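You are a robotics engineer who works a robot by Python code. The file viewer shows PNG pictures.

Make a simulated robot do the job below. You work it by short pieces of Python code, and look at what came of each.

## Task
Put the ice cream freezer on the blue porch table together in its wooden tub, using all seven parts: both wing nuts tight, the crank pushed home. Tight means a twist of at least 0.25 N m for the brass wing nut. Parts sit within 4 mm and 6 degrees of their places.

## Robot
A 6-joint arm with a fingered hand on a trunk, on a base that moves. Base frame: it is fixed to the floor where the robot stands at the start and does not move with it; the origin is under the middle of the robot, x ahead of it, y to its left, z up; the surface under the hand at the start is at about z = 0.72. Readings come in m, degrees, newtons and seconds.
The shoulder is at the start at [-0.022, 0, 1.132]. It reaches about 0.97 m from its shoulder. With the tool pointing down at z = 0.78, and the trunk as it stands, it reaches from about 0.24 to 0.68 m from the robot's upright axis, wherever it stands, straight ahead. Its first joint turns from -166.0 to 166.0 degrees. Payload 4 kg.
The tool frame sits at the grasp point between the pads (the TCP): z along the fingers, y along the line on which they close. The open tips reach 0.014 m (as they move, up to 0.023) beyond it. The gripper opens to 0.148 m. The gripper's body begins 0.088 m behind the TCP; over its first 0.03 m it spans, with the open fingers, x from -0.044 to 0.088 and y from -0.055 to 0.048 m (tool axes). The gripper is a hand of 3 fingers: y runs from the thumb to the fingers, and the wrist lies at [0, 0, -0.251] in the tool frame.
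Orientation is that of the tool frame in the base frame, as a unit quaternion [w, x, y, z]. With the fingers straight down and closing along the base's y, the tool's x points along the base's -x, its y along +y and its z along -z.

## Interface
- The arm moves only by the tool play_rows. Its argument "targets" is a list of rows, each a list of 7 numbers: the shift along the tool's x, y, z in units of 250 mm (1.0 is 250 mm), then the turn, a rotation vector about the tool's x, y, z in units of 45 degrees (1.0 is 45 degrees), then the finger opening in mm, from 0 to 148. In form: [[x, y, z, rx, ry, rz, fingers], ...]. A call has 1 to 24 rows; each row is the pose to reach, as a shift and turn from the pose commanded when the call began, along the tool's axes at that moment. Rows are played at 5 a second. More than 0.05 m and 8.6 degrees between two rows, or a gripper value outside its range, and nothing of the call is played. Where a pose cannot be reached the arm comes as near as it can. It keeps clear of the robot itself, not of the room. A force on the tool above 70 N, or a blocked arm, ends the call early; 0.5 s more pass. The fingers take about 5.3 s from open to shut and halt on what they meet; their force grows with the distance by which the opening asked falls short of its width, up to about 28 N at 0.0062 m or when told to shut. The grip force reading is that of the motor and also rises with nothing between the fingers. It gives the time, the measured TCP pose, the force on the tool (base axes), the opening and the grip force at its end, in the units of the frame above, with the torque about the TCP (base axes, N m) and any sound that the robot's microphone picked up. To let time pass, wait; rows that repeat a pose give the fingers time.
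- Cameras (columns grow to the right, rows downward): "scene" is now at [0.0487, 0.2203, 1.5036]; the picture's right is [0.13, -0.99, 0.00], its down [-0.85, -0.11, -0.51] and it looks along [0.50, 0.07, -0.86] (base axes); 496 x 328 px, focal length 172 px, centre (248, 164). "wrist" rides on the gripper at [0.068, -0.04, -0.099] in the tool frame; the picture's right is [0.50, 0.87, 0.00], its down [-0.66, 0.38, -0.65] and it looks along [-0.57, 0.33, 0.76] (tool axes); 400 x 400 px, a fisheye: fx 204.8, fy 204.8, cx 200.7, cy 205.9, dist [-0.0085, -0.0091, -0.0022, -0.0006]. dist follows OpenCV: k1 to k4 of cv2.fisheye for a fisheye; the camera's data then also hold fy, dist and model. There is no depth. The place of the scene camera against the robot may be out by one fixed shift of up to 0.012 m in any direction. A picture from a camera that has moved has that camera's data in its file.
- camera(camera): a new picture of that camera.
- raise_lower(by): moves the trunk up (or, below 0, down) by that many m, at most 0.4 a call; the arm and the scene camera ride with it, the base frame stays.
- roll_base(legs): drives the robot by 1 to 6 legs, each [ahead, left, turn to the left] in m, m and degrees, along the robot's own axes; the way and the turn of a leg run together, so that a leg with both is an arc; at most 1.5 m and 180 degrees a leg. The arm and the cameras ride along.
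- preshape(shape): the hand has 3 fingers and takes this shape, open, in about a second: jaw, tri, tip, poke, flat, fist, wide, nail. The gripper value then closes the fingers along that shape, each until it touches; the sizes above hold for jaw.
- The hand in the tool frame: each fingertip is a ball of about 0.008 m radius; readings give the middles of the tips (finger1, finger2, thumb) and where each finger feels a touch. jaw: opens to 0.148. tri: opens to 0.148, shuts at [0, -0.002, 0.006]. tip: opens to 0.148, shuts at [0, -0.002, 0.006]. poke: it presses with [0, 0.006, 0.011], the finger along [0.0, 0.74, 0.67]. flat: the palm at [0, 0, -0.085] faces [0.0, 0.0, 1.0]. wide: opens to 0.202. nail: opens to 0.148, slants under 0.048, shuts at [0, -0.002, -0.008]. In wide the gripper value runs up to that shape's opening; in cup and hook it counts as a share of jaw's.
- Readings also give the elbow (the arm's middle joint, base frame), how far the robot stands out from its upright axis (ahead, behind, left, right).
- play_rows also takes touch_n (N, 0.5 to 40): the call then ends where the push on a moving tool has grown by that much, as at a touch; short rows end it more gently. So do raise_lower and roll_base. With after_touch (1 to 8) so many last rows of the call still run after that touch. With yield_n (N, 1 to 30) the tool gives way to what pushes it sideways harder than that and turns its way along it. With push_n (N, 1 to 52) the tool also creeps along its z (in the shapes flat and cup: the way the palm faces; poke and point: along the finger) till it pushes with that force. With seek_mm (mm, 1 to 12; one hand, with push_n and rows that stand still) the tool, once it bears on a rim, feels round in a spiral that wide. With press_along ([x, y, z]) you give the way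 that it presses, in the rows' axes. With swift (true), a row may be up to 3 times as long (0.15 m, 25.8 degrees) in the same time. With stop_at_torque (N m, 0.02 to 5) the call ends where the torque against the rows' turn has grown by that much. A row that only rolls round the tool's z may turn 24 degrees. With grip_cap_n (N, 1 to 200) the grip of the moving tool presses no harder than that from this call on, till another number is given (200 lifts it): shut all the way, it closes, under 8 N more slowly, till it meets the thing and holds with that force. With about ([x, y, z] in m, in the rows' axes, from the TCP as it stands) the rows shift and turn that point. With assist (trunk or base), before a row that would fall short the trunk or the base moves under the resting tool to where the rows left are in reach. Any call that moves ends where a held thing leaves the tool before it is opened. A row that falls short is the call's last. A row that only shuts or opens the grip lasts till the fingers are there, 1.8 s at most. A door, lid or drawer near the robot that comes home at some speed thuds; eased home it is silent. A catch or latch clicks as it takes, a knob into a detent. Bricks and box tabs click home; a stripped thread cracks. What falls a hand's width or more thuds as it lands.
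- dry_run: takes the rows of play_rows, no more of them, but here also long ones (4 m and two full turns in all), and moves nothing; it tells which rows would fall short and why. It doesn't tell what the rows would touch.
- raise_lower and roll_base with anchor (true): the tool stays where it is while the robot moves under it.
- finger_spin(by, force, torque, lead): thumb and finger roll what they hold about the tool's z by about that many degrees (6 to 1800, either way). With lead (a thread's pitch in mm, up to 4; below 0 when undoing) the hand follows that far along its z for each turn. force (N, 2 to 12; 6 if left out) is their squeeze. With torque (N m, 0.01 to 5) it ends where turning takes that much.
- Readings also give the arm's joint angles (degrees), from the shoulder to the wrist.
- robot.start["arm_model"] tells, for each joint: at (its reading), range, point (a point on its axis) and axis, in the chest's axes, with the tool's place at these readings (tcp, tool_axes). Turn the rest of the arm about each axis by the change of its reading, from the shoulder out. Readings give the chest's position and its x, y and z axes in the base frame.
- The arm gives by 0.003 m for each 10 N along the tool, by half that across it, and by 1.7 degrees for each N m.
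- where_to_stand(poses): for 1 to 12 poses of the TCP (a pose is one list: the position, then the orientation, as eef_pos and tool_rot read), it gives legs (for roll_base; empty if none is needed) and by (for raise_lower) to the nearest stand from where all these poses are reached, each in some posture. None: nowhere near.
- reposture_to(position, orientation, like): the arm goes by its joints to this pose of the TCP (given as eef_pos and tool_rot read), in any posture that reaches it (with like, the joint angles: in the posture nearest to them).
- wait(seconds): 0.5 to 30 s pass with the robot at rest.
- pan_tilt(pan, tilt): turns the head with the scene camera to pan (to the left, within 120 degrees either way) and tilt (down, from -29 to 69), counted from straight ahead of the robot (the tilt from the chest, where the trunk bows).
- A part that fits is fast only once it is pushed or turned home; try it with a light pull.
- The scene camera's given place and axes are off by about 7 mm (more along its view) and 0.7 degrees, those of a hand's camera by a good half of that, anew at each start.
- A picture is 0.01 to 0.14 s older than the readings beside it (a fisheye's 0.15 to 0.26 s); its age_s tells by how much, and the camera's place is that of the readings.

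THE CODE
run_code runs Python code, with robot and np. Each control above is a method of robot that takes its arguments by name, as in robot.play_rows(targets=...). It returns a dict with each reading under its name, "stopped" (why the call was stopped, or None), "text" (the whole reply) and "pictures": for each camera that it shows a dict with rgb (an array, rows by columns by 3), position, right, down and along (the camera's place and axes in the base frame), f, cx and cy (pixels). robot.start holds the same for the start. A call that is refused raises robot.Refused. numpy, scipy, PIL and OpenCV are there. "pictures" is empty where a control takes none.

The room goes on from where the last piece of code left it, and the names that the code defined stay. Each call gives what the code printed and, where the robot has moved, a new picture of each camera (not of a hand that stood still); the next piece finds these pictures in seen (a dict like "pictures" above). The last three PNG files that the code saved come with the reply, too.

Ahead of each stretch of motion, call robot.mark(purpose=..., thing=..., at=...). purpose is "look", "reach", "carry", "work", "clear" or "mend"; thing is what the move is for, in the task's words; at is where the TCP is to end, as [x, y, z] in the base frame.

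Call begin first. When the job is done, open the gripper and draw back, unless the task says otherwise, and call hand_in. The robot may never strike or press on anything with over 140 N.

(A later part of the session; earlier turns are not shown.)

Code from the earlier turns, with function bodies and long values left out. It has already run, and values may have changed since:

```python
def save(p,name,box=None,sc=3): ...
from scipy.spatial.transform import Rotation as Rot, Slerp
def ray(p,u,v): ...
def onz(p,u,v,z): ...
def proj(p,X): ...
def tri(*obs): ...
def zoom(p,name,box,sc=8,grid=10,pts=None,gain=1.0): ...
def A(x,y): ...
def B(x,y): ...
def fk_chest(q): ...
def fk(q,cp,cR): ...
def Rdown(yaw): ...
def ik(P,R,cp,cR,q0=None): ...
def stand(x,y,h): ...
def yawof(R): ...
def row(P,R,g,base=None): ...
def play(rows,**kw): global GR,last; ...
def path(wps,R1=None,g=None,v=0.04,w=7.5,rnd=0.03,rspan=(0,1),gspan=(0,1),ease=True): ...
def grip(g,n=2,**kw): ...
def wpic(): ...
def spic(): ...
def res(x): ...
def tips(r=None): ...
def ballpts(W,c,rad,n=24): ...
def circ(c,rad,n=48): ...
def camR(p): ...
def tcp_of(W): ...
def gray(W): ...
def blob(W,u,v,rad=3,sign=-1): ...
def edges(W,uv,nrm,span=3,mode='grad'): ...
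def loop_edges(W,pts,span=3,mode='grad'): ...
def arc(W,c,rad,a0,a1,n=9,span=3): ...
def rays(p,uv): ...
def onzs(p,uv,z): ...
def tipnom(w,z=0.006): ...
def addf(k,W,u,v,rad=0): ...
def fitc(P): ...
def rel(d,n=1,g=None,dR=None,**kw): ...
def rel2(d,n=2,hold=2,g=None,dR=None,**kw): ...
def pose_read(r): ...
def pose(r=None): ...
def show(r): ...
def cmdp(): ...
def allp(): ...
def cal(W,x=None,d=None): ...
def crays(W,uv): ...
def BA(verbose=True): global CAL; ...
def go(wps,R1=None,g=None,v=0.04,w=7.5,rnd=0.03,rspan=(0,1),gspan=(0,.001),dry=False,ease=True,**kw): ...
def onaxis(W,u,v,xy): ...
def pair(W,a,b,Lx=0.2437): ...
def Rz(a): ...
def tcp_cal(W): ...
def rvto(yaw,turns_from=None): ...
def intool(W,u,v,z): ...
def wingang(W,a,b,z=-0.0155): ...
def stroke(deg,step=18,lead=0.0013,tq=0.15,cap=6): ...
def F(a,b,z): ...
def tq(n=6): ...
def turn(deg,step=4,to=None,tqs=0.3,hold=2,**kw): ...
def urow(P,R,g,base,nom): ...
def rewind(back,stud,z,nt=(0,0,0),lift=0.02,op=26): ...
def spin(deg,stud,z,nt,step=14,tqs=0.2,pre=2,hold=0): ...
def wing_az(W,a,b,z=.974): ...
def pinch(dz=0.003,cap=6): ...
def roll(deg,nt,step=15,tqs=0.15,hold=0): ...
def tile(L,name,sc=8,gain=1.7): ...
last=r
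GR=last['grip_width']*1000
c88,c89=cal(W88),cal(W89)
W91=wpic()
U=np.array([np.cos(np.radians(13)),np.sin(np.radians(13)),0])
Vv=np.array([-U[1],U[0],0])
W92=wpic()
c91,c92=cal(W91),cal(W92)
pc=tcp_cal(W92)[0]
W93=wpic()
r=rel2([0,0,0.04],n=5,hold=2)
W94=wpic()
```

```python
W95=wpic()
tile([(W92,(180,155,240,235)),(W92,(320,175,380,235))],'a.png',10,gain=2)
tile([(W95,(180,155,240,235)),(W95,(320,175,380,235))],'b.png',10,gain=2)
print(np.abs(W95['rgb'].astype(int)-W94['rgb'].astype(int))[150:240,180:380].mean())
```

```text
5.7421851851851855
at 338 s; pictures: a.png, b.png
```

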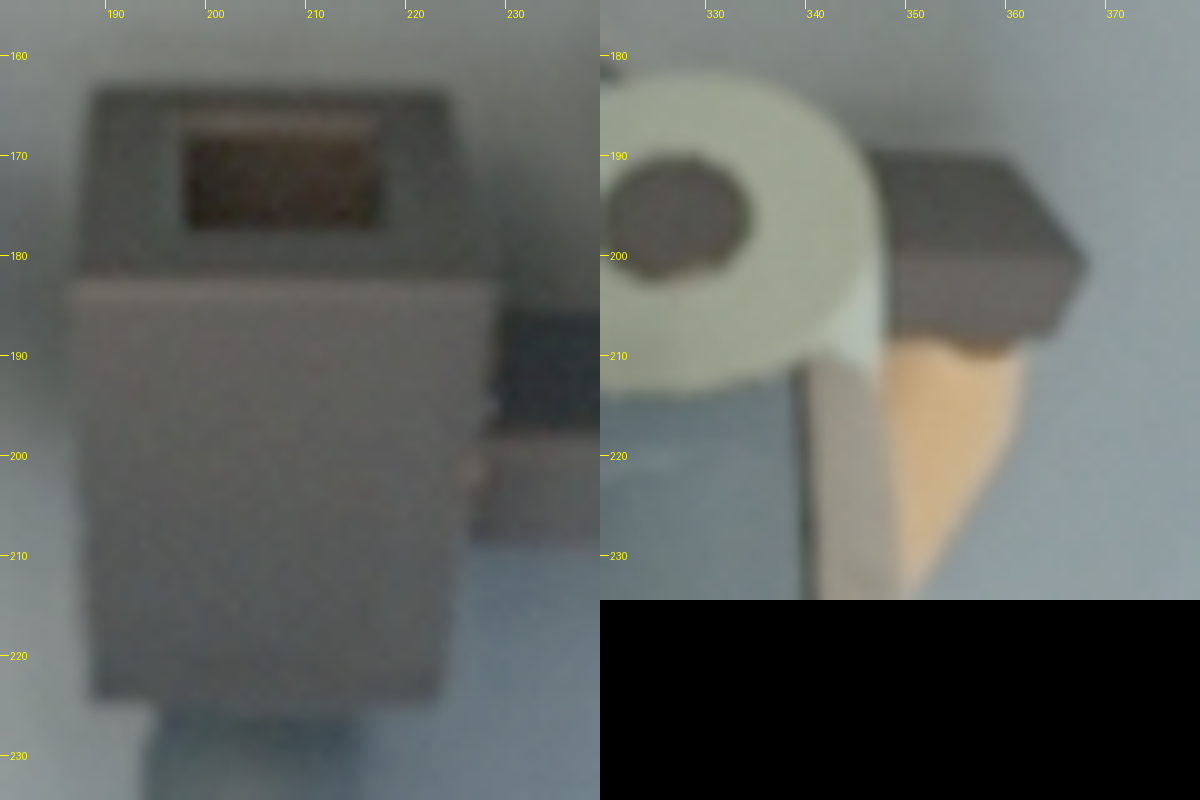

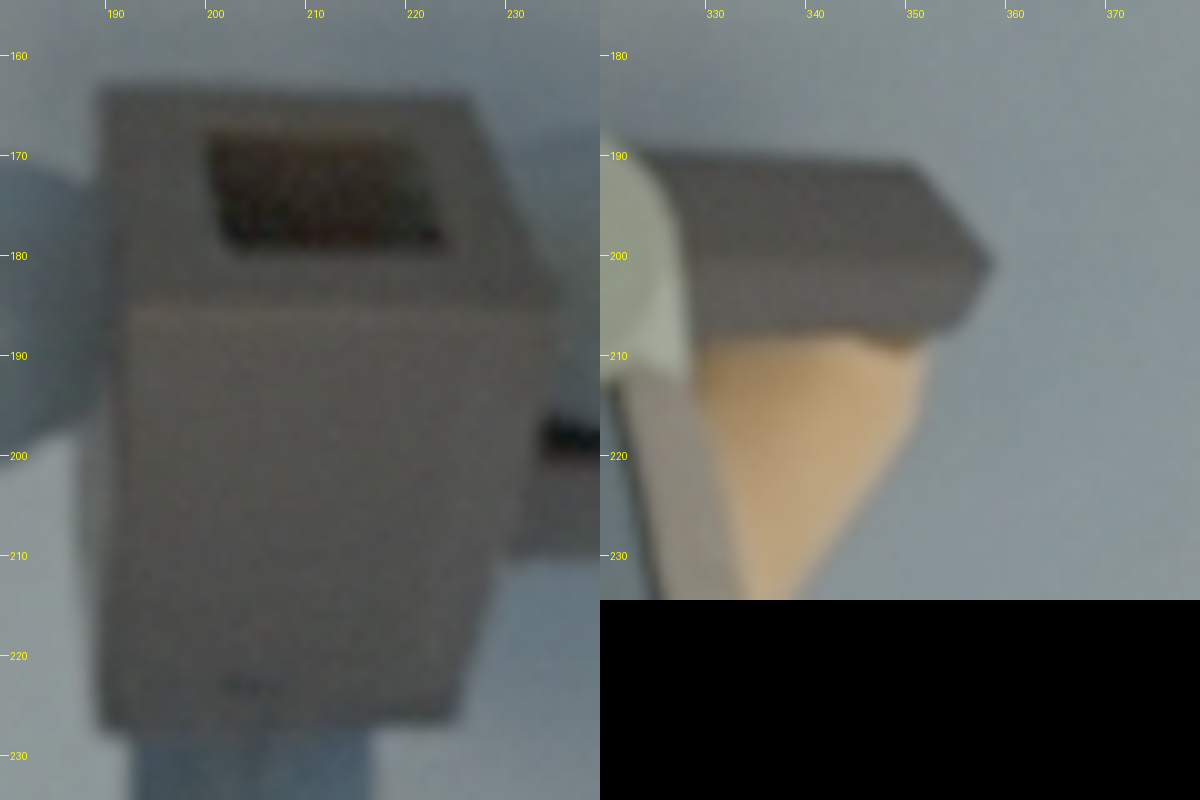

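```python
from scipy.optimize import least_squares
def toolcam(W):
    p,R=tcp_cal(W);c=dict(cal(W));c['position']=R.T@(c['position']-p)
    for k in ('right','down','along'): c[k]=R.T@c[k]
    return c
TC=toolcam(W92)
R0k=Rdown(-17).T@np.c_[U,Vv,[0,0,1]]   # nominal crank axes in the tool
def kpts(g):
    L,ua,La,ha,ta=g;h=0.012
    return np.array([[0,-h,h],[0,h,h],[0,-h,-h],[0,h,-h],[L,-h,h],[L,h,h],[ua,La,-ha],[ua,La,ha],[ua+ta,La,ha]])
def kproj(x,P): return proj(TC,(R0k@(x[:3]+P@Rot.from_rotvec(x[3:6]).as_matrix().T).T).T)
o92=np.array([(186.3,182.5),(229.5,182.8),(188.3,163.3),(224.7,163.5),(188.3,224.7),(223.7,224.8),(360.5,190.0),(368.8,200.3),(365.0,208.3)])
o95=np.array([(192.0,184.8),(235.8,185.1),(189.0,163.0),(226.5,164.0),(189.2,227.7),(225.2,226.7),(351.0,190.8),(359.2,200.5),(355.5,207.3)])
def res(z):
    P=kpts(z[12:]);return np.r_[(kproj(z[:6],P)-o92).ravel(),(kproj(z[6:12],P)-o95).ravel(),np.degrees(z[3:5])*0.5]
z0=np.r_[-.016,0,-.009,0,0,0,-.016,0,-.007,0,0,0,.033,.012,.125,.009,.008]
s=least_squares(res,z0,x_scale=0.01);z=s.x
print(np.round(s.fun,1));print(z[:3],np.degrees(z[3:6]));print(z[6:9],np.degrees(z[9:12]));print(z[12:]);KG=z[12:];KX=z[6:12]
```

```text
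[ 0.2  0.2 -0.5  0.3  0.1 -0.4 -0.1 -0.2 -0.2  0.   0.4  0.  -0.   0.3
  0.1  0.1 -0.1 -0.3  0.2 -0.1 -0.3  0.2  0.2 -0.1 -0.2 -0.1 -0.2 -0.
  0.3  0.1 -0.1 -0.2  0.3 -0.  -0.2  0.2 -0.1 -0.4]
[-0.0149  0.0006 -0.0093] [-0.2994 -0.8666 -0.7755]
[-0.017   0.0027 -0.0046] [-6.4247  0.3925 -5.1539]
[0.0332 0.0139 0.1374 0.0072 0.0083]
at 338 s; pictures: none, as the robot has not moved
```

```python
def frameA(az):
    a=np.radians(az);u=np.array([np.cos(a),np.sin(a),0]);return np.c_[u,[-u[1],u[0],0],[0,0,1]]
def toolfor(F,A,x):
    Rk=R0k@Rot.from_rotvec(x[3:6]).as_matrix();Rt=A@Rk.T
    return F-Rt@(R0k@x[:3]),Rt
AZ=105.2;A=frameA(AZ);TIP=np.array([0.4188,0.1462,0.995])
P1,Rt=toolfor(TIP+0.045*A[:,0],A,KX);print(P1,yawof(Rt))
p=cmdp()
wps=[np.r_[p[:2]+[0.005,0.002],0.84],np.array([0.335,0.268,0.965]),P1+0.04*A[:,0],P1]
T=go(wps,Rt,v=0.02,w=5,rnd=0.04,rspan=(0.05,0.9),dry=True)
for t in T: print(t[0],yawof(t[1]))
```

```text
[0.4041 0.2066 0.9995] [80.49  2.6   5.89]
24 every row is in reach
fingertips at the last pose, as now bent (base frame): [[0.39, 0.193, 0.996], [0.397, 0.226, 0.995], [0.421, 0.205, 0.994]]
[0.2756 0.2582 0.7828] [-17.22   0.11   0.41]
[0.2771 0.2586 0.7948] [-15.95   0.19   0.44]
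[0.2789 0.2591 0.8079] [-11.05   0.51   0.56]
[0.2811 0.2597 0.8209] [-6.16  0.82  0.7 ]
[0.2838 0.2603 0.8338] [-1.26  1.12  0.87]
[0.2871 0.2609 0.8465] [3.64 1.4  1.07]
[0.291  0.2615 0.8591] [8.55 1.66 1.29]
[0.2953 0.2622 0.8716] [13.45  1.9   1.53]
[0.3001 0.2629 0.8839] [18.35  2.12  1.79]
[0.3052 0.2635 0.8961] [23.26  2.32  2.07]
[0.3107 0.2641 0.908 ] [28.17  2.49  2.37]
[0.3164 0.2644 0.9198] [33.08  2.64  2.67]
[0.3226 0.2644 0.9311] [37.99  2.76  3.  ]
[0.3292 0.2639 0.9419] [42.9   2.85  3.32]
[0.3364 0.2627 0.9519] [47.82  2.92  3.66]
[0.3443 0.2608 0.9611] [52.73  2.95  4.  ]
[0.3525 0.2579 0.9693] [57.64  2.96  4.34]
[0.3611 0.2539 0.9765] [62.56  2.93  4.69]
[0.3696 0.2488 0.9826] [67.47  2.88  5.02]
[0.3777 0.2424 0.9877] [72.38  2.8   5.36]
[0.3852 0.2348 0.9917] [77.29  2.69  5.68]
[0.3936 0.2239 0.9955] [80.49  2.6   5.89]
[0.4007 0.2124 0.9982] [80.49  2.6   5.89]
[0.4041 0.2066 0.9995] [80.49  2.6   5.89]
at 338 s; pictures: scene, wrist
```

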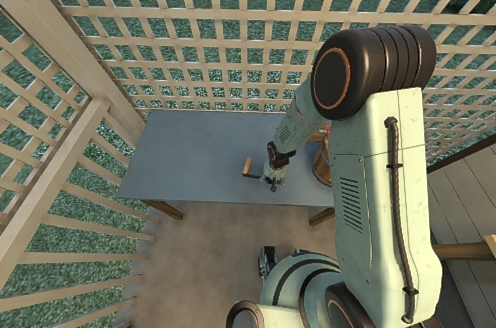

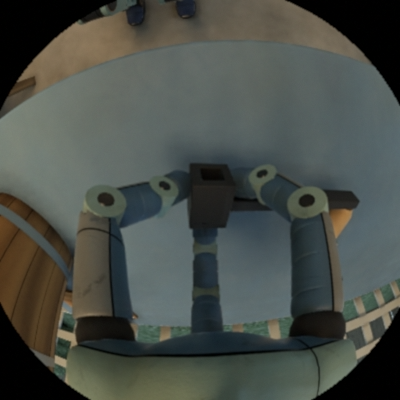

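```python
P1,Rt=toolfor(TIP+0.07*A[:,0],A,KX)
Pend,_=toolfor(TIP+0.004*A[:,0],A,KX)
robot.mark(purpose="carry",thing="crank",at=[float(x) for x in Pend])
wps=[np.r_[p[:2]+[0.005,0.002],0.84],np.array([0.345,0.262,0.975]),P1]
r=go(wps,Rt,v=0.02,w=5,rnd=0.04,rspan=(0.05,0.95))
W96=wpic();S96=spic()
zoom(cal(W96),'a.png',(100,0,400,260),4,grid=20,gain=1.6)
tile([(W96,(180,155,240,235)),(W96,(320,175,380,235))],'b.png',10,gain=2)
```

```text
t 343.4 p [0.397  0.2315 0.9992] ypr [80.47  2.59  6.13] F [-0.6, 0.4, -1.5] T [0.01, -0.19, 0.04] w 0.0298 gf 28.5 q [-9.2, 25.8, 0.0, 94.1, 0.1, 59.5, -145.9] {'stopped': None, 'touch': [[0.0144, 0.0075, 0.0049], [-0.0121, 0.0071, 0.0047], [0.0013, -0.0141, 0.0043]], "joints allow a turn about the tool's z of": [310.0, -20.0]}
at 343 s; pictures: scene, wrist, a.png, b.png
```

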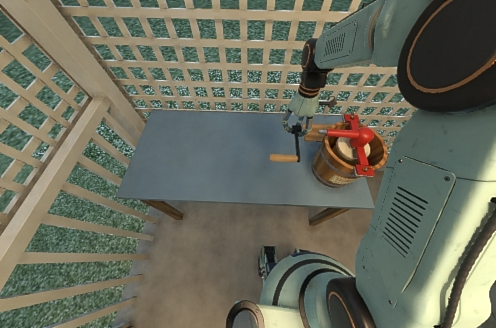

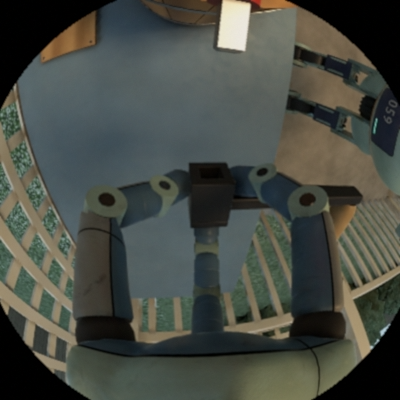

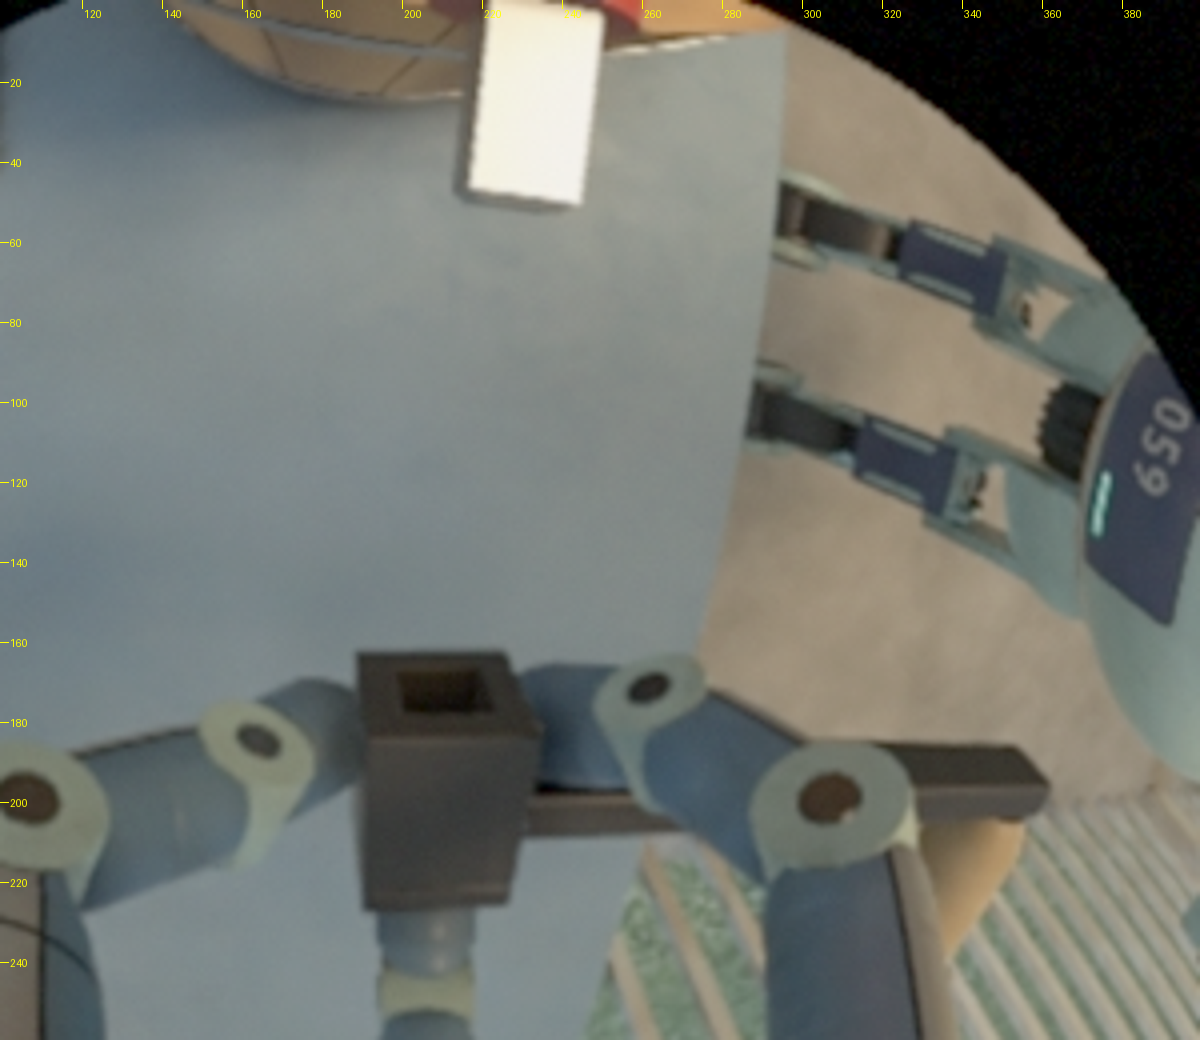

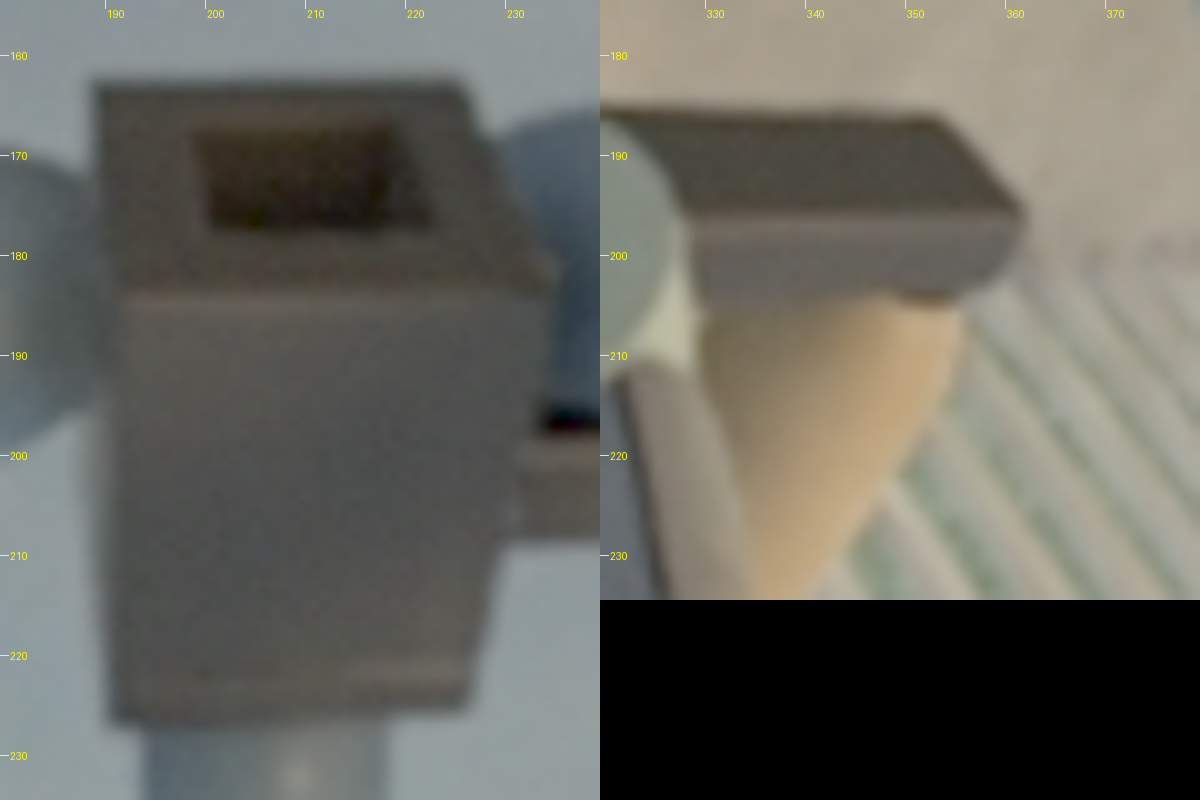

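```python
def kfit(o,x0,idx=None):
    P=kpts(KG);P=P if idx is None else P[idx]
    s=least_squares(lambda x:(kproj(x,P)-o).ravel(),x0,x_scale=0.01);print(np.round(s.fun,1));print(s.x[:3],np.degrees(s.x[3:]));return s.x
o96=np.array([(191.0,183.8),(235.0,183.3),(188.3,162.5),(226.0,162.3),(190.0,227.3),(226.5,225.7),(353.7,186.2),(362.3,195.7),(359.3,202.5)])
KX=kfit(o96,KX)
zoom(cal(W96),'a.png',(195,0,270,60),14,grid=5,gain=1.0)
zoom(S96,'b.png',(260,95,400,195),8,grid=10,gain=1.3)
c96=cal(W96)
for nm,a,b,c in [('tipnear',(170,124.5),(174,215),(244,50.3)),('tipfar',(183,129),(181,220.5),(216,46)),('rootnear',(160.3,148),(157,226.5),(249.8,2.7))]:
    print(nm,tri((c88,*a),(c89,*b),(c96,*c)),tri((c89,*b),(c96,*c)),tri((c88,*a),(c96,*c)))
for z in (0.998,1.001,1.004,1.007):
    a,b,c=onz(c96,244,50.3,z),onz(c96,216,46,z),onz(c96,249.8,2.7,z);print(z,a,b,c,np.linalg.norm(a-b),np.linalg.norm(a-c))
```

```text
[ 0.1  0.1 -0.1 -0.1  0.  -0.1 -0.2  0.  -0.   0.1  0.4 -0.1  0.1 -0.3
  0.4 -0.1 -0.5  0.4]
[-0.0179  0.0022 -0.0045] [-6.2263  0.0265 -3.0155]
tipnear (array([0.4124, 0.1452, 1.0016]), [0.002, 0.0016, 0.0005]) (array([0.4124, 0.1462, 1.0012]), [0.0006, 0.0006]) (array([0.4126, 0.1451, 1.0046]), [0.0011, 0.0011])
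tipfar (array([0.424 , 0.148 , 1.0001]), [0.0017, 0.0009, 0.0008]) (array([0.424 , 0.1488, 0.9998]), [0.0001, 0.0001]) (array([0.424 , 0.1483, 1.0036]), [0.0011, 0.0011])
rootnear (array([0.4189, 0.1205, 1.0022]), [0.0009, 0.0003, 0.0006]) (array([0.4191, 0.1209, 1.0021]), [0.0002, 0.0002]) (array([0.4188, 0.12  , 1.0013]), [0.0007, 0.0007])
0.998 [0.4113 0.145  0.998 ] [0.4237 0.1485 0.998 ] [0.4183 0.1193 0.998 ] 0.012922443623020625 0.026685022695093683
1.001 [0.4121 0.1455 1.001 ] [0.4242 0.1489 1.001 ] [0.4189 0.1206 1.001 ] 0.01252106421636485 0.025856168734618892
1.004 [0.4129 0.146  1.004 ] [0.4246 0.1493 1.004 ] [0.4195 0.1219 1.004 ] 0.012119684809709113 0.025027314774144077
1.007 [0.4138 0.1465 1.007 ] [0.4251 0.1497 1.007 ] [0.4202 0.1232 1.007 ] 0.011718305403053278 0.0241984608136693
at 343 s; pictures: a.png, b.png
```

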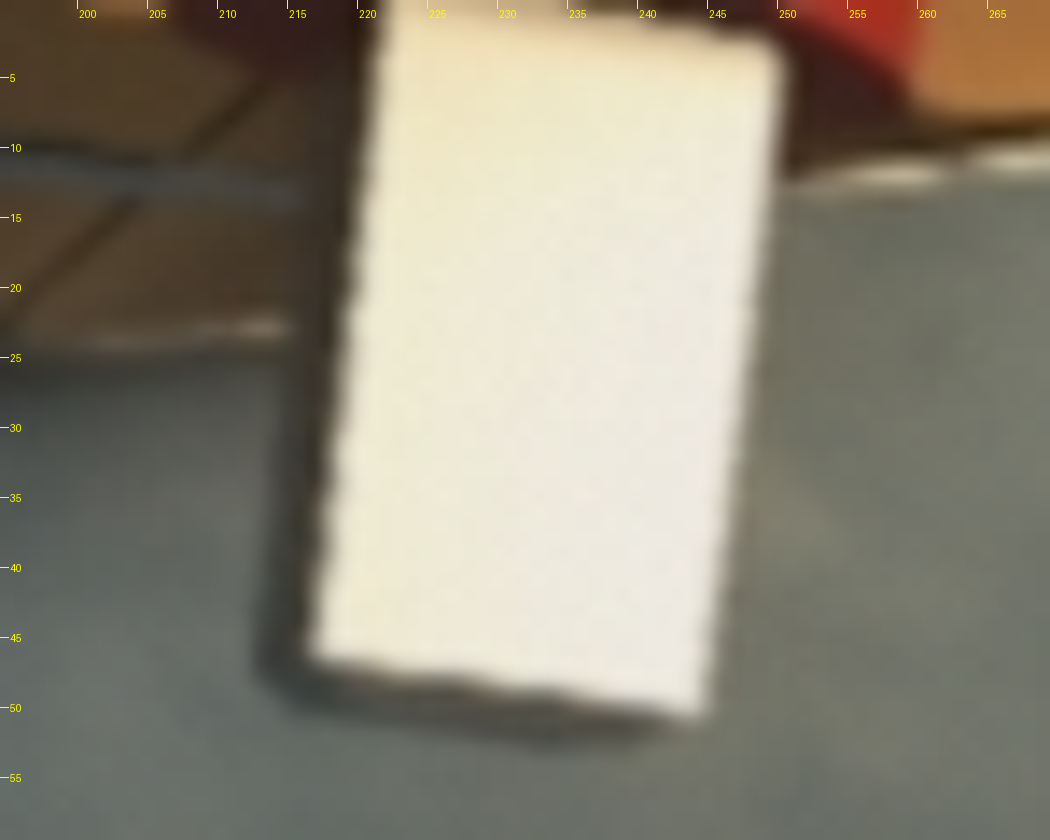

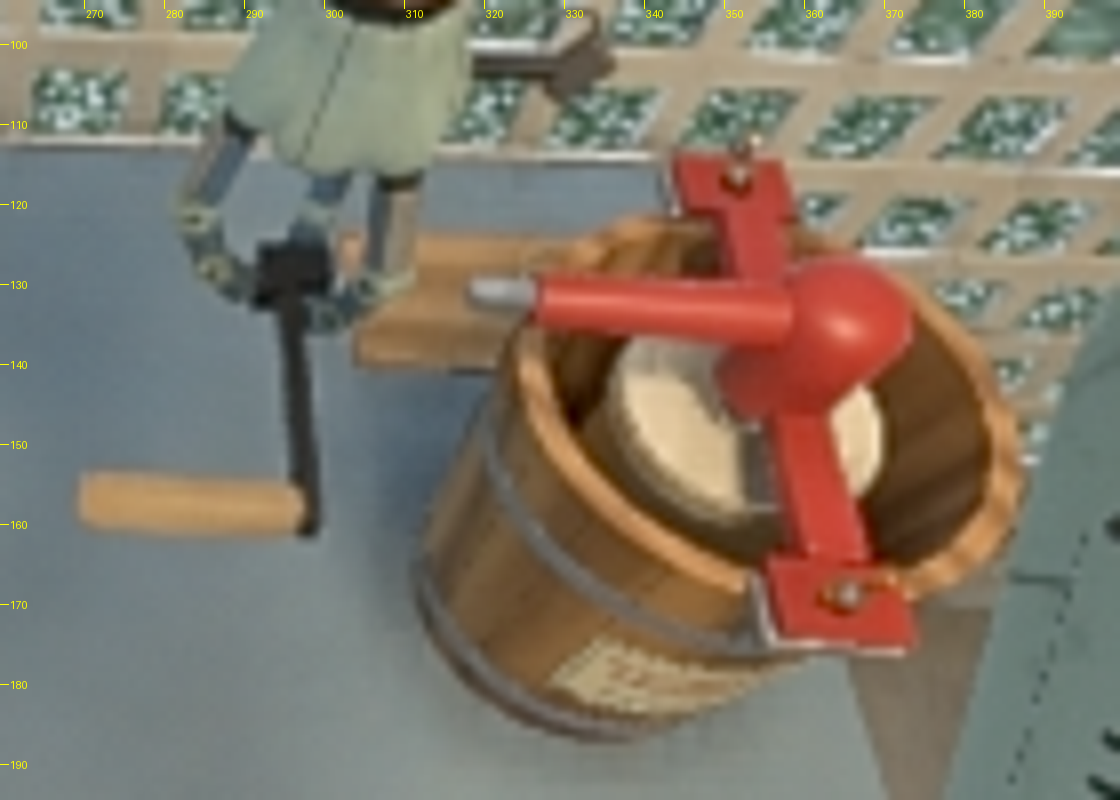

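```python
AZ=105.3;A=frameA(AZ);TIP=np.array([0.4183,0.1474,0.9958])
P2,Rt=toolfor(TIP+0.008*A[:,0],A,KX);print(P2,yawof(Rt));C96=cmdp();print(C96,tcp_cal(W96)[0],yawof(tcp_cal(W96)[1]))
r=go([P2],Rt,v=0.012,w=2)
W97=wpic();S97=spic();C97=cmdp();print(C97,tcp_cal(W97)[0],yawof(tcp_cal(W97)[1]))
zoom(cal(W97),'a.png',(170,90,260,200),10,grid=5,gain=1.6)
tile([(W97,(180,155,240,235)),(W97,(320,175,380,235))],'b.png',10,gain=2)
zoom(S97,'c.png',(290,110,360,160),14,grid=5,gain=1.5)
```

```text
[0.4131 0.1729 1.0001] [78.46  2.94  5.49]
[0.3979 0.2322 0.9989] [0.3965 0.2319 0.9985] [80.45  2.58  6.11]
t 345.5 p [0.4124 0.1721 1.0008] ypr [78.48  3.1   5.49] F [-0.5, -0.3, -2.2] T [0.02, -0.16, -0.01] w 0.0295 gf 28.0 q [-2.7, 24.5, 0.0, 96.0, -0.4, 58.6, -150.2] {'stopped': None, 'touch': [[0.0153, 0.0081, 0.0059], [-0.0117, 0.0077, 0.0038], [0.0018, -0.0139, 0.004]], "joints allow a turn about the tool's z of": [320.0, -20.0]}
[0.4133 0.1731 1.0009] [0.4121 0.1716 1.0004] [78.41  3.12  5.52]
at 345 s; pictures: scene, wrist, a.png, b.png, c.png
```

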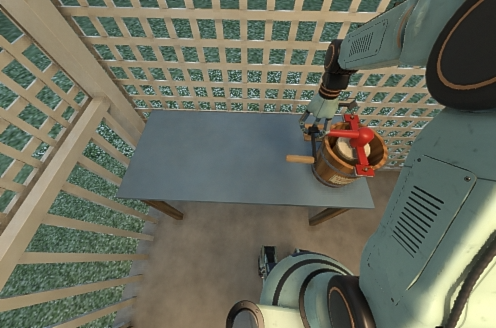

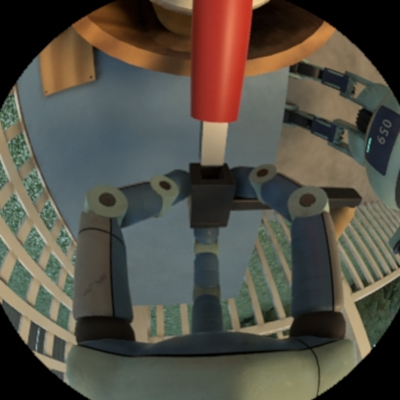

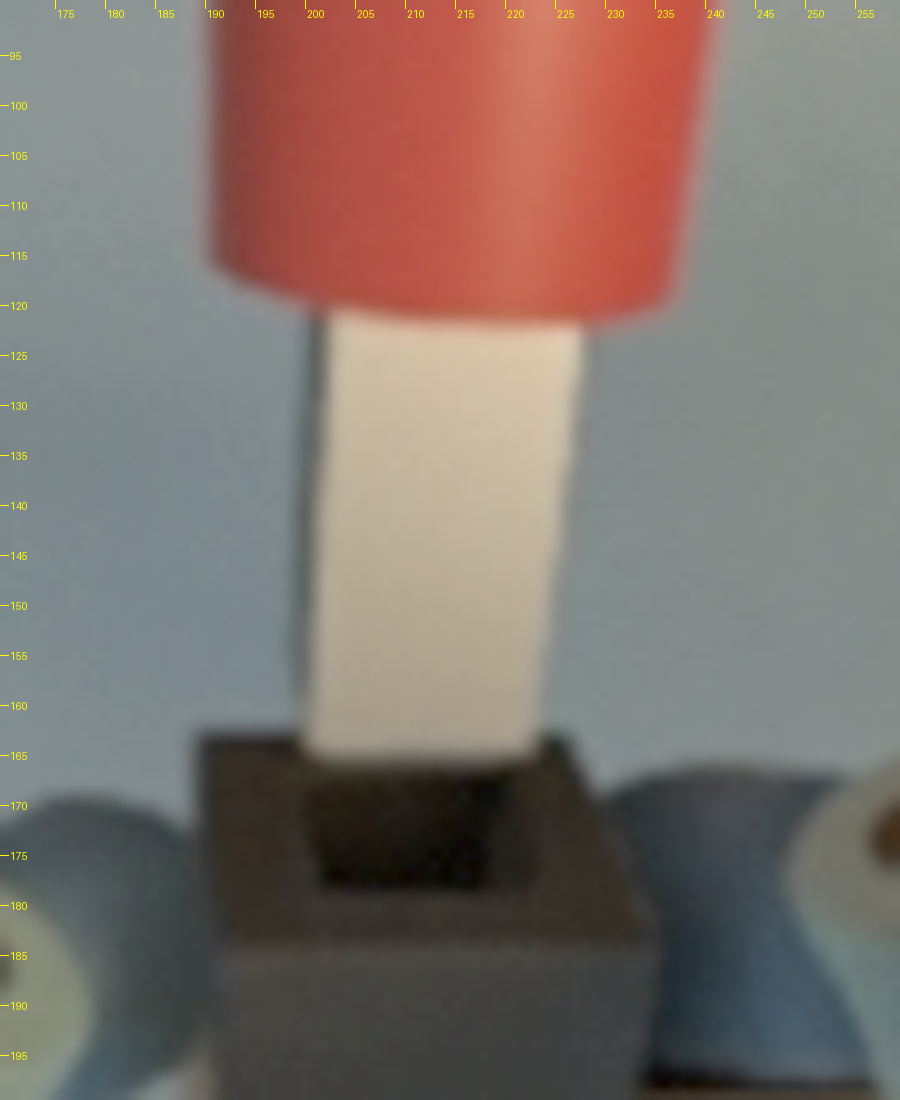

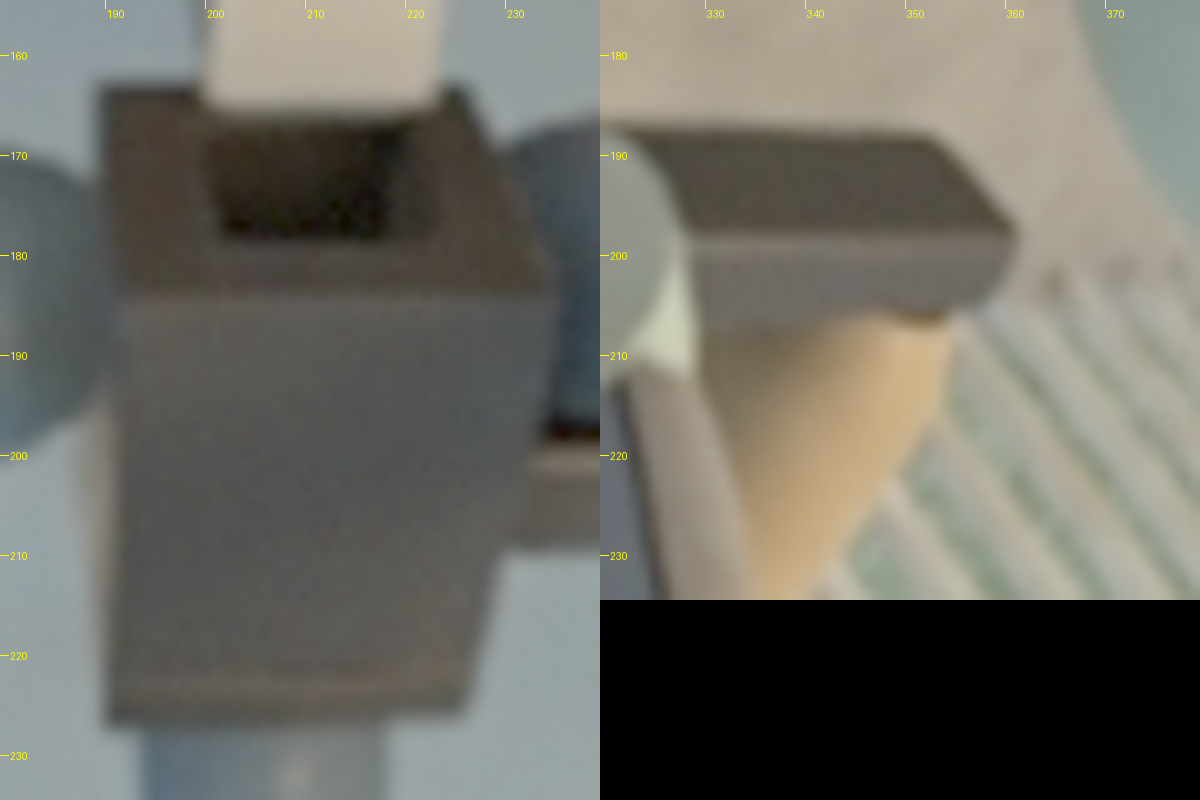

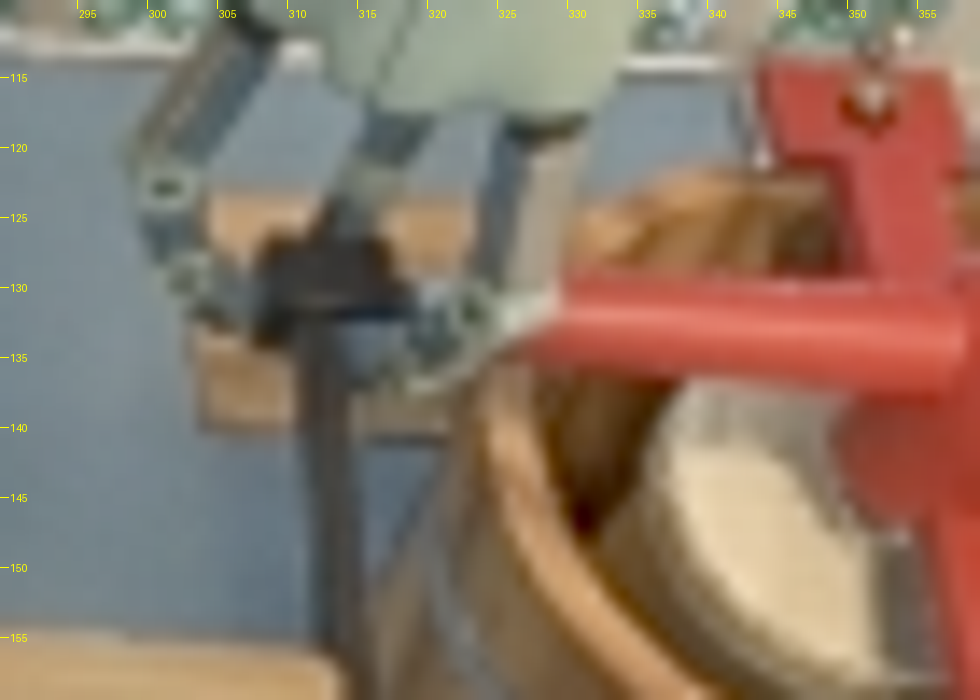

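```python
o97=np.array([(191.3,184.5),(235.5,183.8),(189.0,163.0),(226.3,163.0),(189.7,227.3),(226,226),(352.7,187.8),(361.5,197.7),(358.5,204.7)])
KX=kfit(o97,KX)
c97=cal(W97)
def hubpose(W,x):
    p,R=tcp_cal(W);return p+R@R0k@x[:3],R@R0k@Rot.from_rotvec(x[3:]).as_matrix()
Fh,Rh=hubpose(W97,KX);print(Fh,np.degrees(Rot.from_matrix(A.T@Rh).as_rotvec()))
Xs=[]
for a,b in [((244.4,50.6),(222.9,165.2)),((216.5,46.2),(199.9,164.8))]:
    X,e=tri((c96,*a),(c97,*b));Xs.append(X);print(X,e,A.T@(X-Fh))
print(np.linalg.norm(Xs[0]-Xs[1]))
zt=np.mean(Xs,0)[2]
for px in [(202.3,122),(227.7,123),(199.9,164.8),(222.9,165.2),(190.3,114),(237,118)]:
    print(px,A.T@(onz(c97,*px,zt if px[1]>120 else zt-0.006)-Fh))
pts=[Fh+Rh@np.array([0,a,b]) for a in (-.0065,.0065) for b in (-.0065,.0065)]
zoom(c97,'a.png',(180,150,245,195),14,grid=5,gain=2.2,pts=pts)
```

```text
[ 0.2 -0.2 -0.4  0.3 -0.2 -0.3 -0.2  0.1  0.1  0.1  0.5  0.1  0.4  0.
  0.3 -0.1 -0.7  0.1]
[-0.0173  0.0024 -0.0048] [-6.0674  0.1847 -3.6841]
[0.4147 0.1543 0.9958] [ 0.2597  0.3483 -0.705 ]
[0.4115 0.1455 1.0006] [0.0002, 0.0002] [-0.0076  0.0054  0.0048]
[0.4237 0.1488 1.0002] [0.0001, 0.0001] [-0.0077 -0.0072  0.0044]
0.01261336159478794
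(202.3, 122) [-0.0321 -0.0072  0.0046]
(227.7, 123) [-0.032   0.0056  0.0046]
(199.9, 164.8) [-0.0078 -0.0072  0.0046]
(222.9, 165.2) [-0.0075  0.0057  0.0046]
(190.3, 114) [-0.0346 -0.0127 -0.0014]
(237, 118) [-0.0334  0.0119 -0.0014]
at 345 s; pictures: a.png
```

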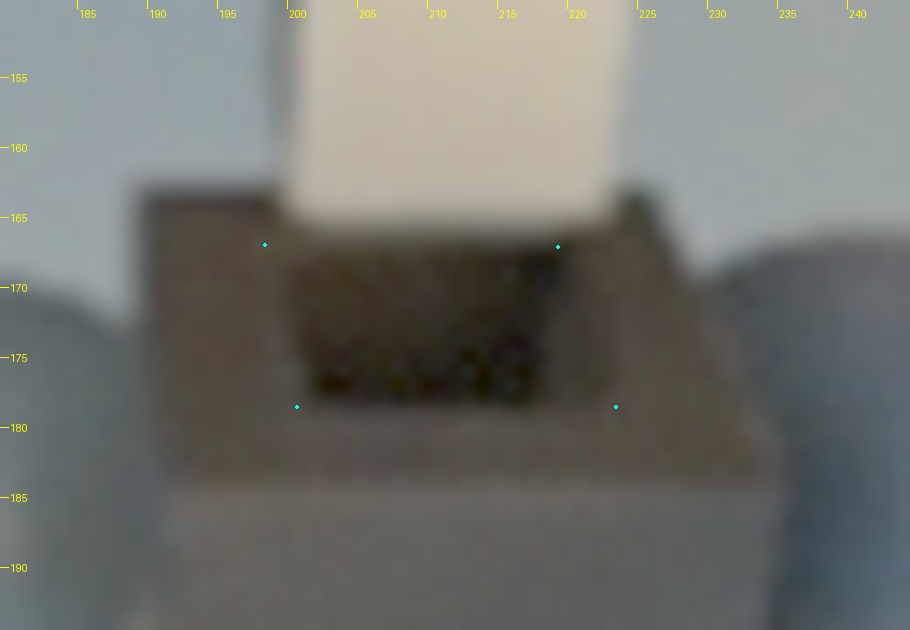

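```python
Ss=[spic() for i in range(4)];Sm=dict(Ss[0]);Sm['rgb']=np.mean([s['rgb'] for s in Ss],0).astype(np.uint8)
ax=np.r_[np.mean(Xs,0)[:2],0.995]
d=ax-Sm['position'];n=np.cross(A[:,0],d);n/=np.linalg.norm(n)
pts=[ax-k*A[:,0]+s*0.012*n for k in np.arange(0.03,0.13,0.01) for s in(-1,1)]
pts+=[Fh+Rh@np.array([k,a,b]) for k in (0,0.011,0.022,0.033) for a,b in ((-.012,.012),(.012,-.012))]
zoom(Sm,'a.png',(300,118,360,145),20,grid=5,gain=1.5,pts=pts)
F6,R6=hubpose(W96,kfit(o96,KX))
pts=[ax-k*A[:,0]+s*0.012*n for k in np.arange(0.03,0.13,0.01) for s in(-1,1)]
pts+=[F6+R6@np.array([k,a,b]) for k in (0,0.011,0.022,0.033) for a,b in ((-.012,.012),(.012,-.012))]
pts+=[ax+A@np.array([-k,a,b]) for k in (0,0.012,0.025) for a,b in ((-.006,.006),(.006,-.006))]
zoom(S96,'b.png',(285,118,360,145),16,grid=5,gain=1.5,pts=pts)
```

```text
[ 0.1  0.1 -0.1 -0.1  0.  -0.1 -0.2  0.  -0.   0.1  0.4 -0.1  0.1 -0.3
  0.4 -0.1 -0.5  0.4]
[-0.0179  0.0022 -0.0045] [-6.2263  0.0265 -3.0155]
at 345 s; pictures: a.png, b.png
```

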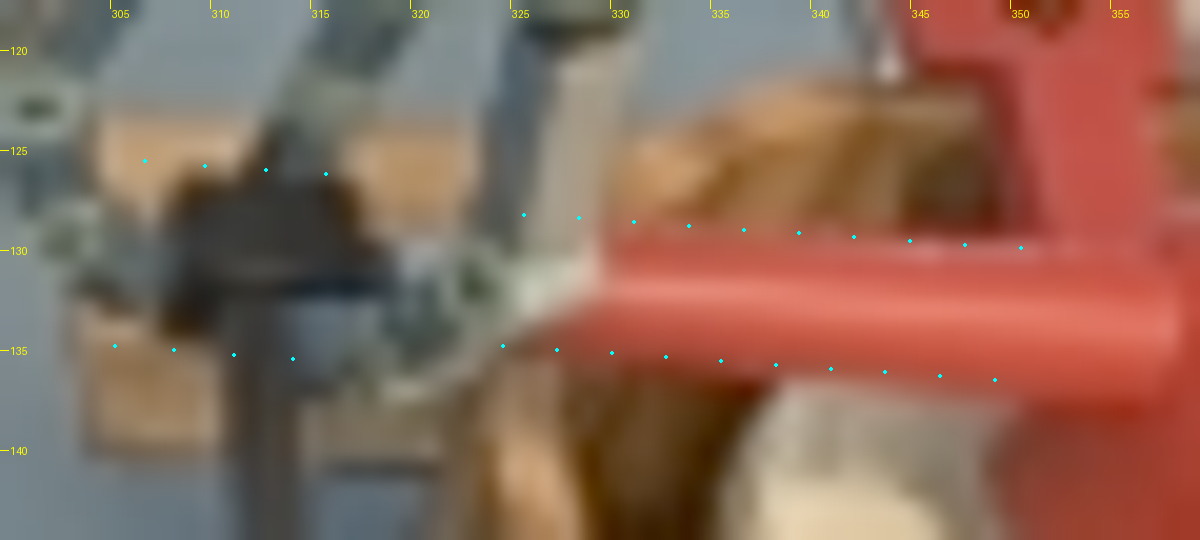

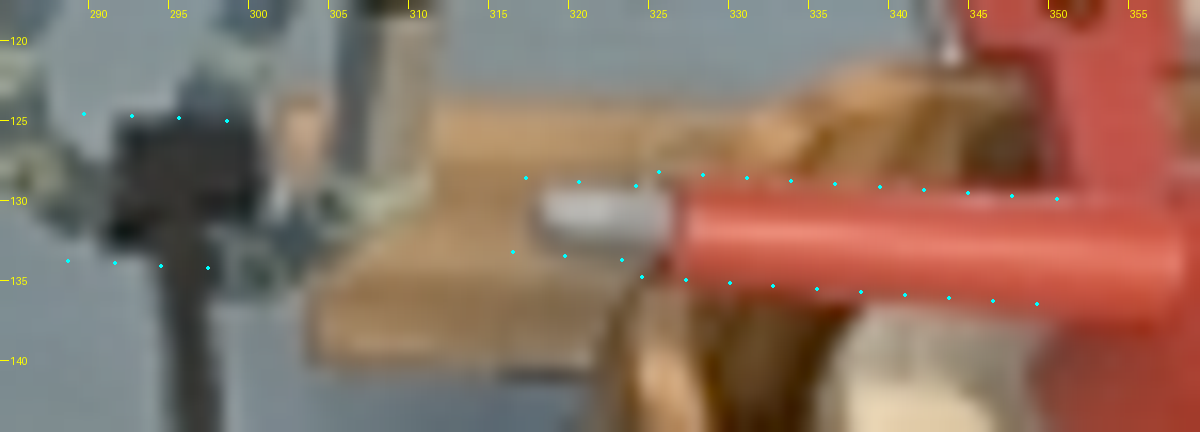

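```python
p,R=pose()
robot.mark(purpose="work",thing="crank",at=[float(x) for x in p-0.033*A[:,0]+[0,0,-0.0025]])
Rn=Rot.from_rotvec(A@np.radians([-0.2,-0.3,0.7])).as_matrix()@R
cor=A@np.array([0,-0.0006,-0.0025])
rows=[row(p+cor-k*A[:,0],Rn,GR) for k in (0.0015,0.003,0.005,0.007,0.009,0.011,0.013,0.015)]
r=play(rows,touch_n=3.5)
W98=wpic();print(A.T@(cmdp()-C97))
zoom(cal(W98),'a.png',(170,110,260,235),8,grid=5,gain=1.9)
tile([(W98,(180,155,240,235)),(W98,(320,175,380,235))],'b.png',10,gain=2)
```

```text
t 347.6 p [0.4167 0.1588 0.9986] ypr [78.95  3.04  5.15] F [-1.4, 0.1, -1.6] T [0.04, -0.19, -0.05] w 0.0295 gf 28.9 q [-1.1, 24.6, 0.0, 96.2, -0.5, 57.9, -152.1] {'stopped': None, 'touch': [[0.0144, 0.0079, 0.0032], [-0.012, 0.0075, 0.0036], [0.0021, -0.0137, 0.0042]], "joints allow a turn about the tool's z of": [320.0, -20.0]}
[-0.0153  0.0001 -0.0025]
at 348 s; pictures: scene, wrist, a.png, b.png
```

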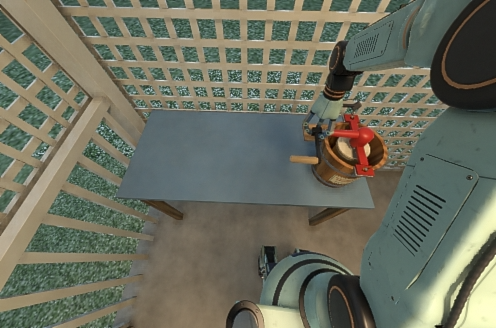

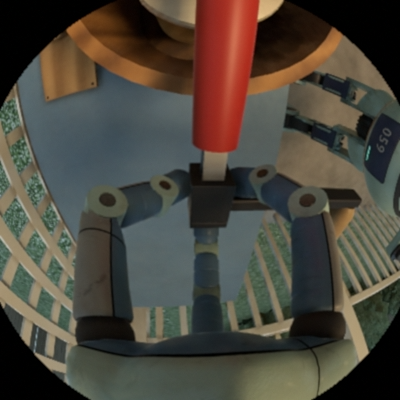

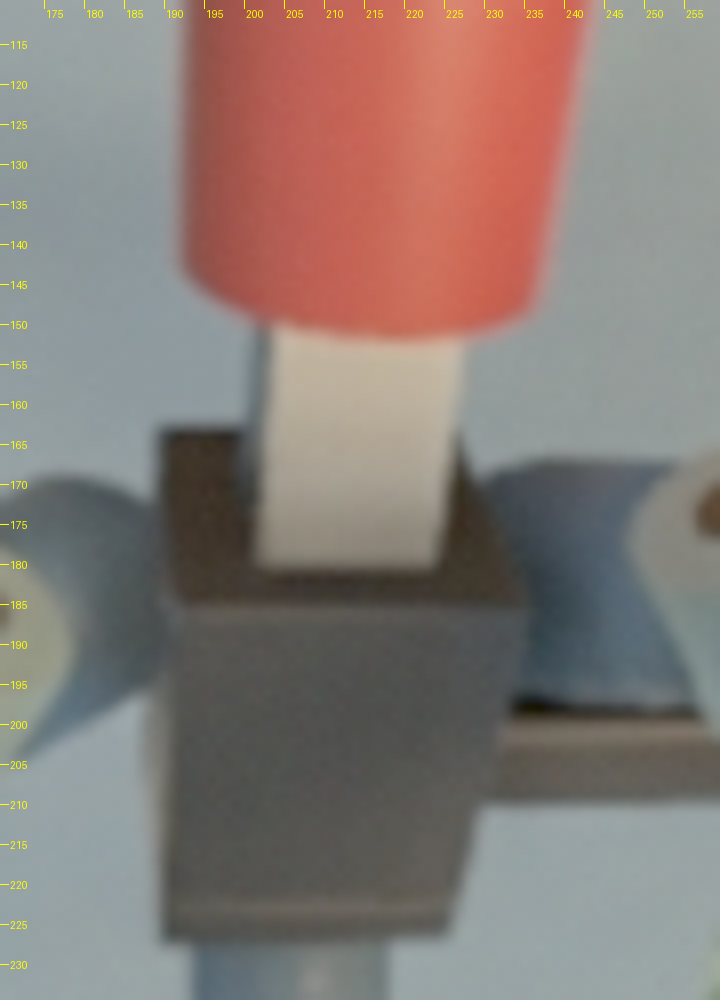

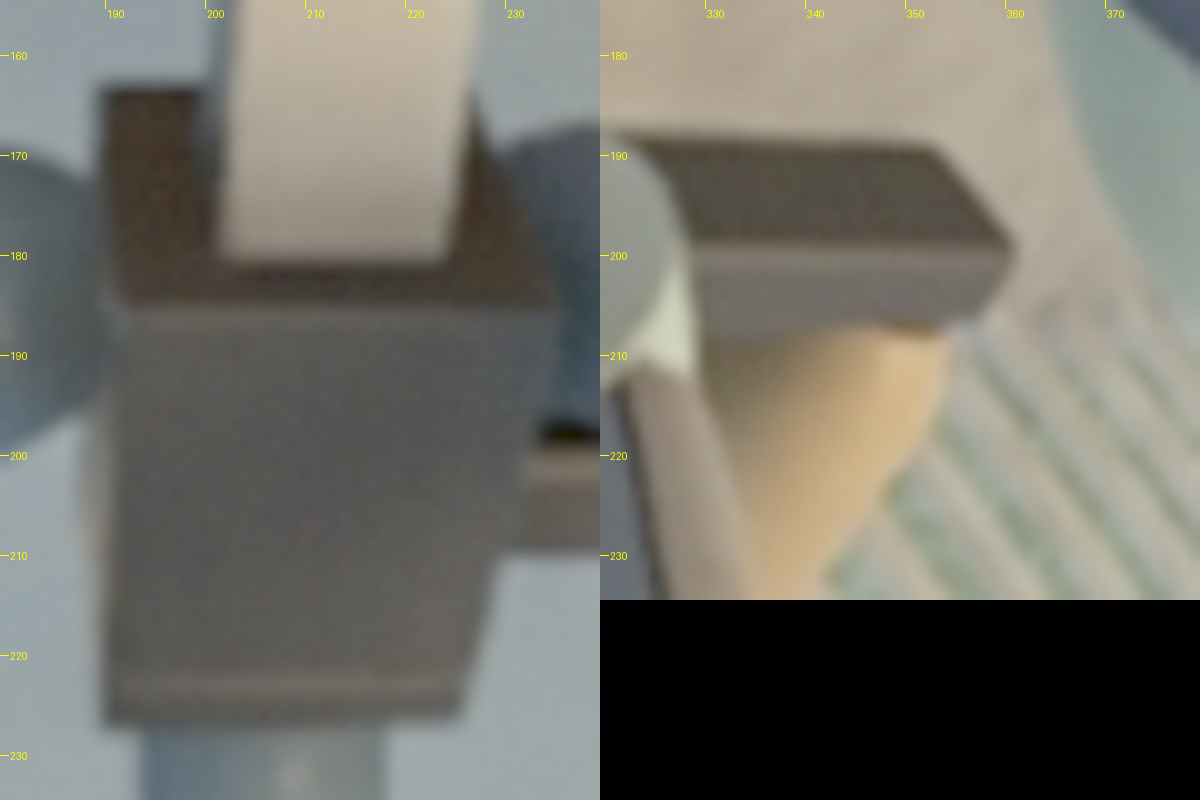

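```python
p,R=pose();C98=cmdp()
rows=[row(p+A@np.array([-k,0.0003,0]),R,GR) for k in (0.003,0.006,0.009,0.012,0.014,0.016,0.018,0.0195,0.021,0.0225,0.024)]
r=play(rows,touch_n=7)
print(r['text'])
W99=wpic();print(A.T@(cmdp()-C97),A.T@(pose()[0]-W97['pose'][0]),A.T@np.array(r['wrist_force']))
zoom(cal(W99),'a.png',(170,110,260,235),8,grid=5,gain=1.9)
S99=spic();zoom(S99,'c.png',(290,110,360,170),14,grid=5,gain=1.5)
```

```text
t 350.1 p [0.4216 0.1408 0.9987] ypr [78.96  2.91  5.15] F [-0.3, 2.0, 0.1] T [0.09, -0.21, 0.0] w 0.0292 gf 27.8 q [1.0, 24.5, 0.0, 96.3, -0.3, 57.9, -154.4] {'stopped': "stopped in row 10: the force on the tool changed by as much as was asked; the commanded pose now lies on the row's line, as far along as the tool got", 'touch': [[0.0149, 0.0075, 0.0036], [-0.0114, 0.0077, 0.004], [0.0024, -0.0134, 0.0039]], "joints allow a turn about the tool's z of": [320.0, -10.0]}
t: 350.1
eef_pos: [0.4218, 0.1412, 0.9985]
tool_rot: [-0.048, -0.634, 0.772, 0.018]
wrist_force: [-0.3, 2.0, 0.1]
ft_torque: [0.09, -0.21, 0.0]
grip_width: 0.0292
grip_force: 27.8
shape: jaw
fingertips: [[0.018, 0.0111, 0.005], [-0.0175, 0.0095, 0.0042], [0.0005, -0.0177, 0.0045]]
touch: [[0.0149, 0.0075, 0.0036], [-0.0114, 0.0077, 0.004], [0.0024, -0.0134, 0.0039]]
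joint angles: [1.0, 24.5, 0.0, 96.3, -0.3, 57.9, -154.4]
elbow: [0.1575, 0.0759, 1.4317]
joints allow a turn about the tool's z of: [320.0, -10.0]
trunk travel left (down, up): [-0.281, 0.036]
robot x, y, heading: [-0.0386, 0.0247, 15.3]
stands out: [0.548, 0.273, 0.336, 0.26]
chest position: [-0.0907, 0.0116, 1.1369]
chest axes: [[0.9569, 0.2619, -0.1252], [-0.264, 0.9645, -0.0003], [0.1207, 0.0333, 0.9921]]
head pan, tilt: [5.0, 62.0]
stopped in row 10: the force on the tool changed by as much as was asked; the commanded pose now lies on the row's line, as far along as the tool got
[-0.0335  0.0003 -0.0028] [-0.0327 -0.0007 -0.0021] [ 2.0083 -0.2384  0.1   ]
at 350 s; pictures: scene, wrist, a.png, c.png
```

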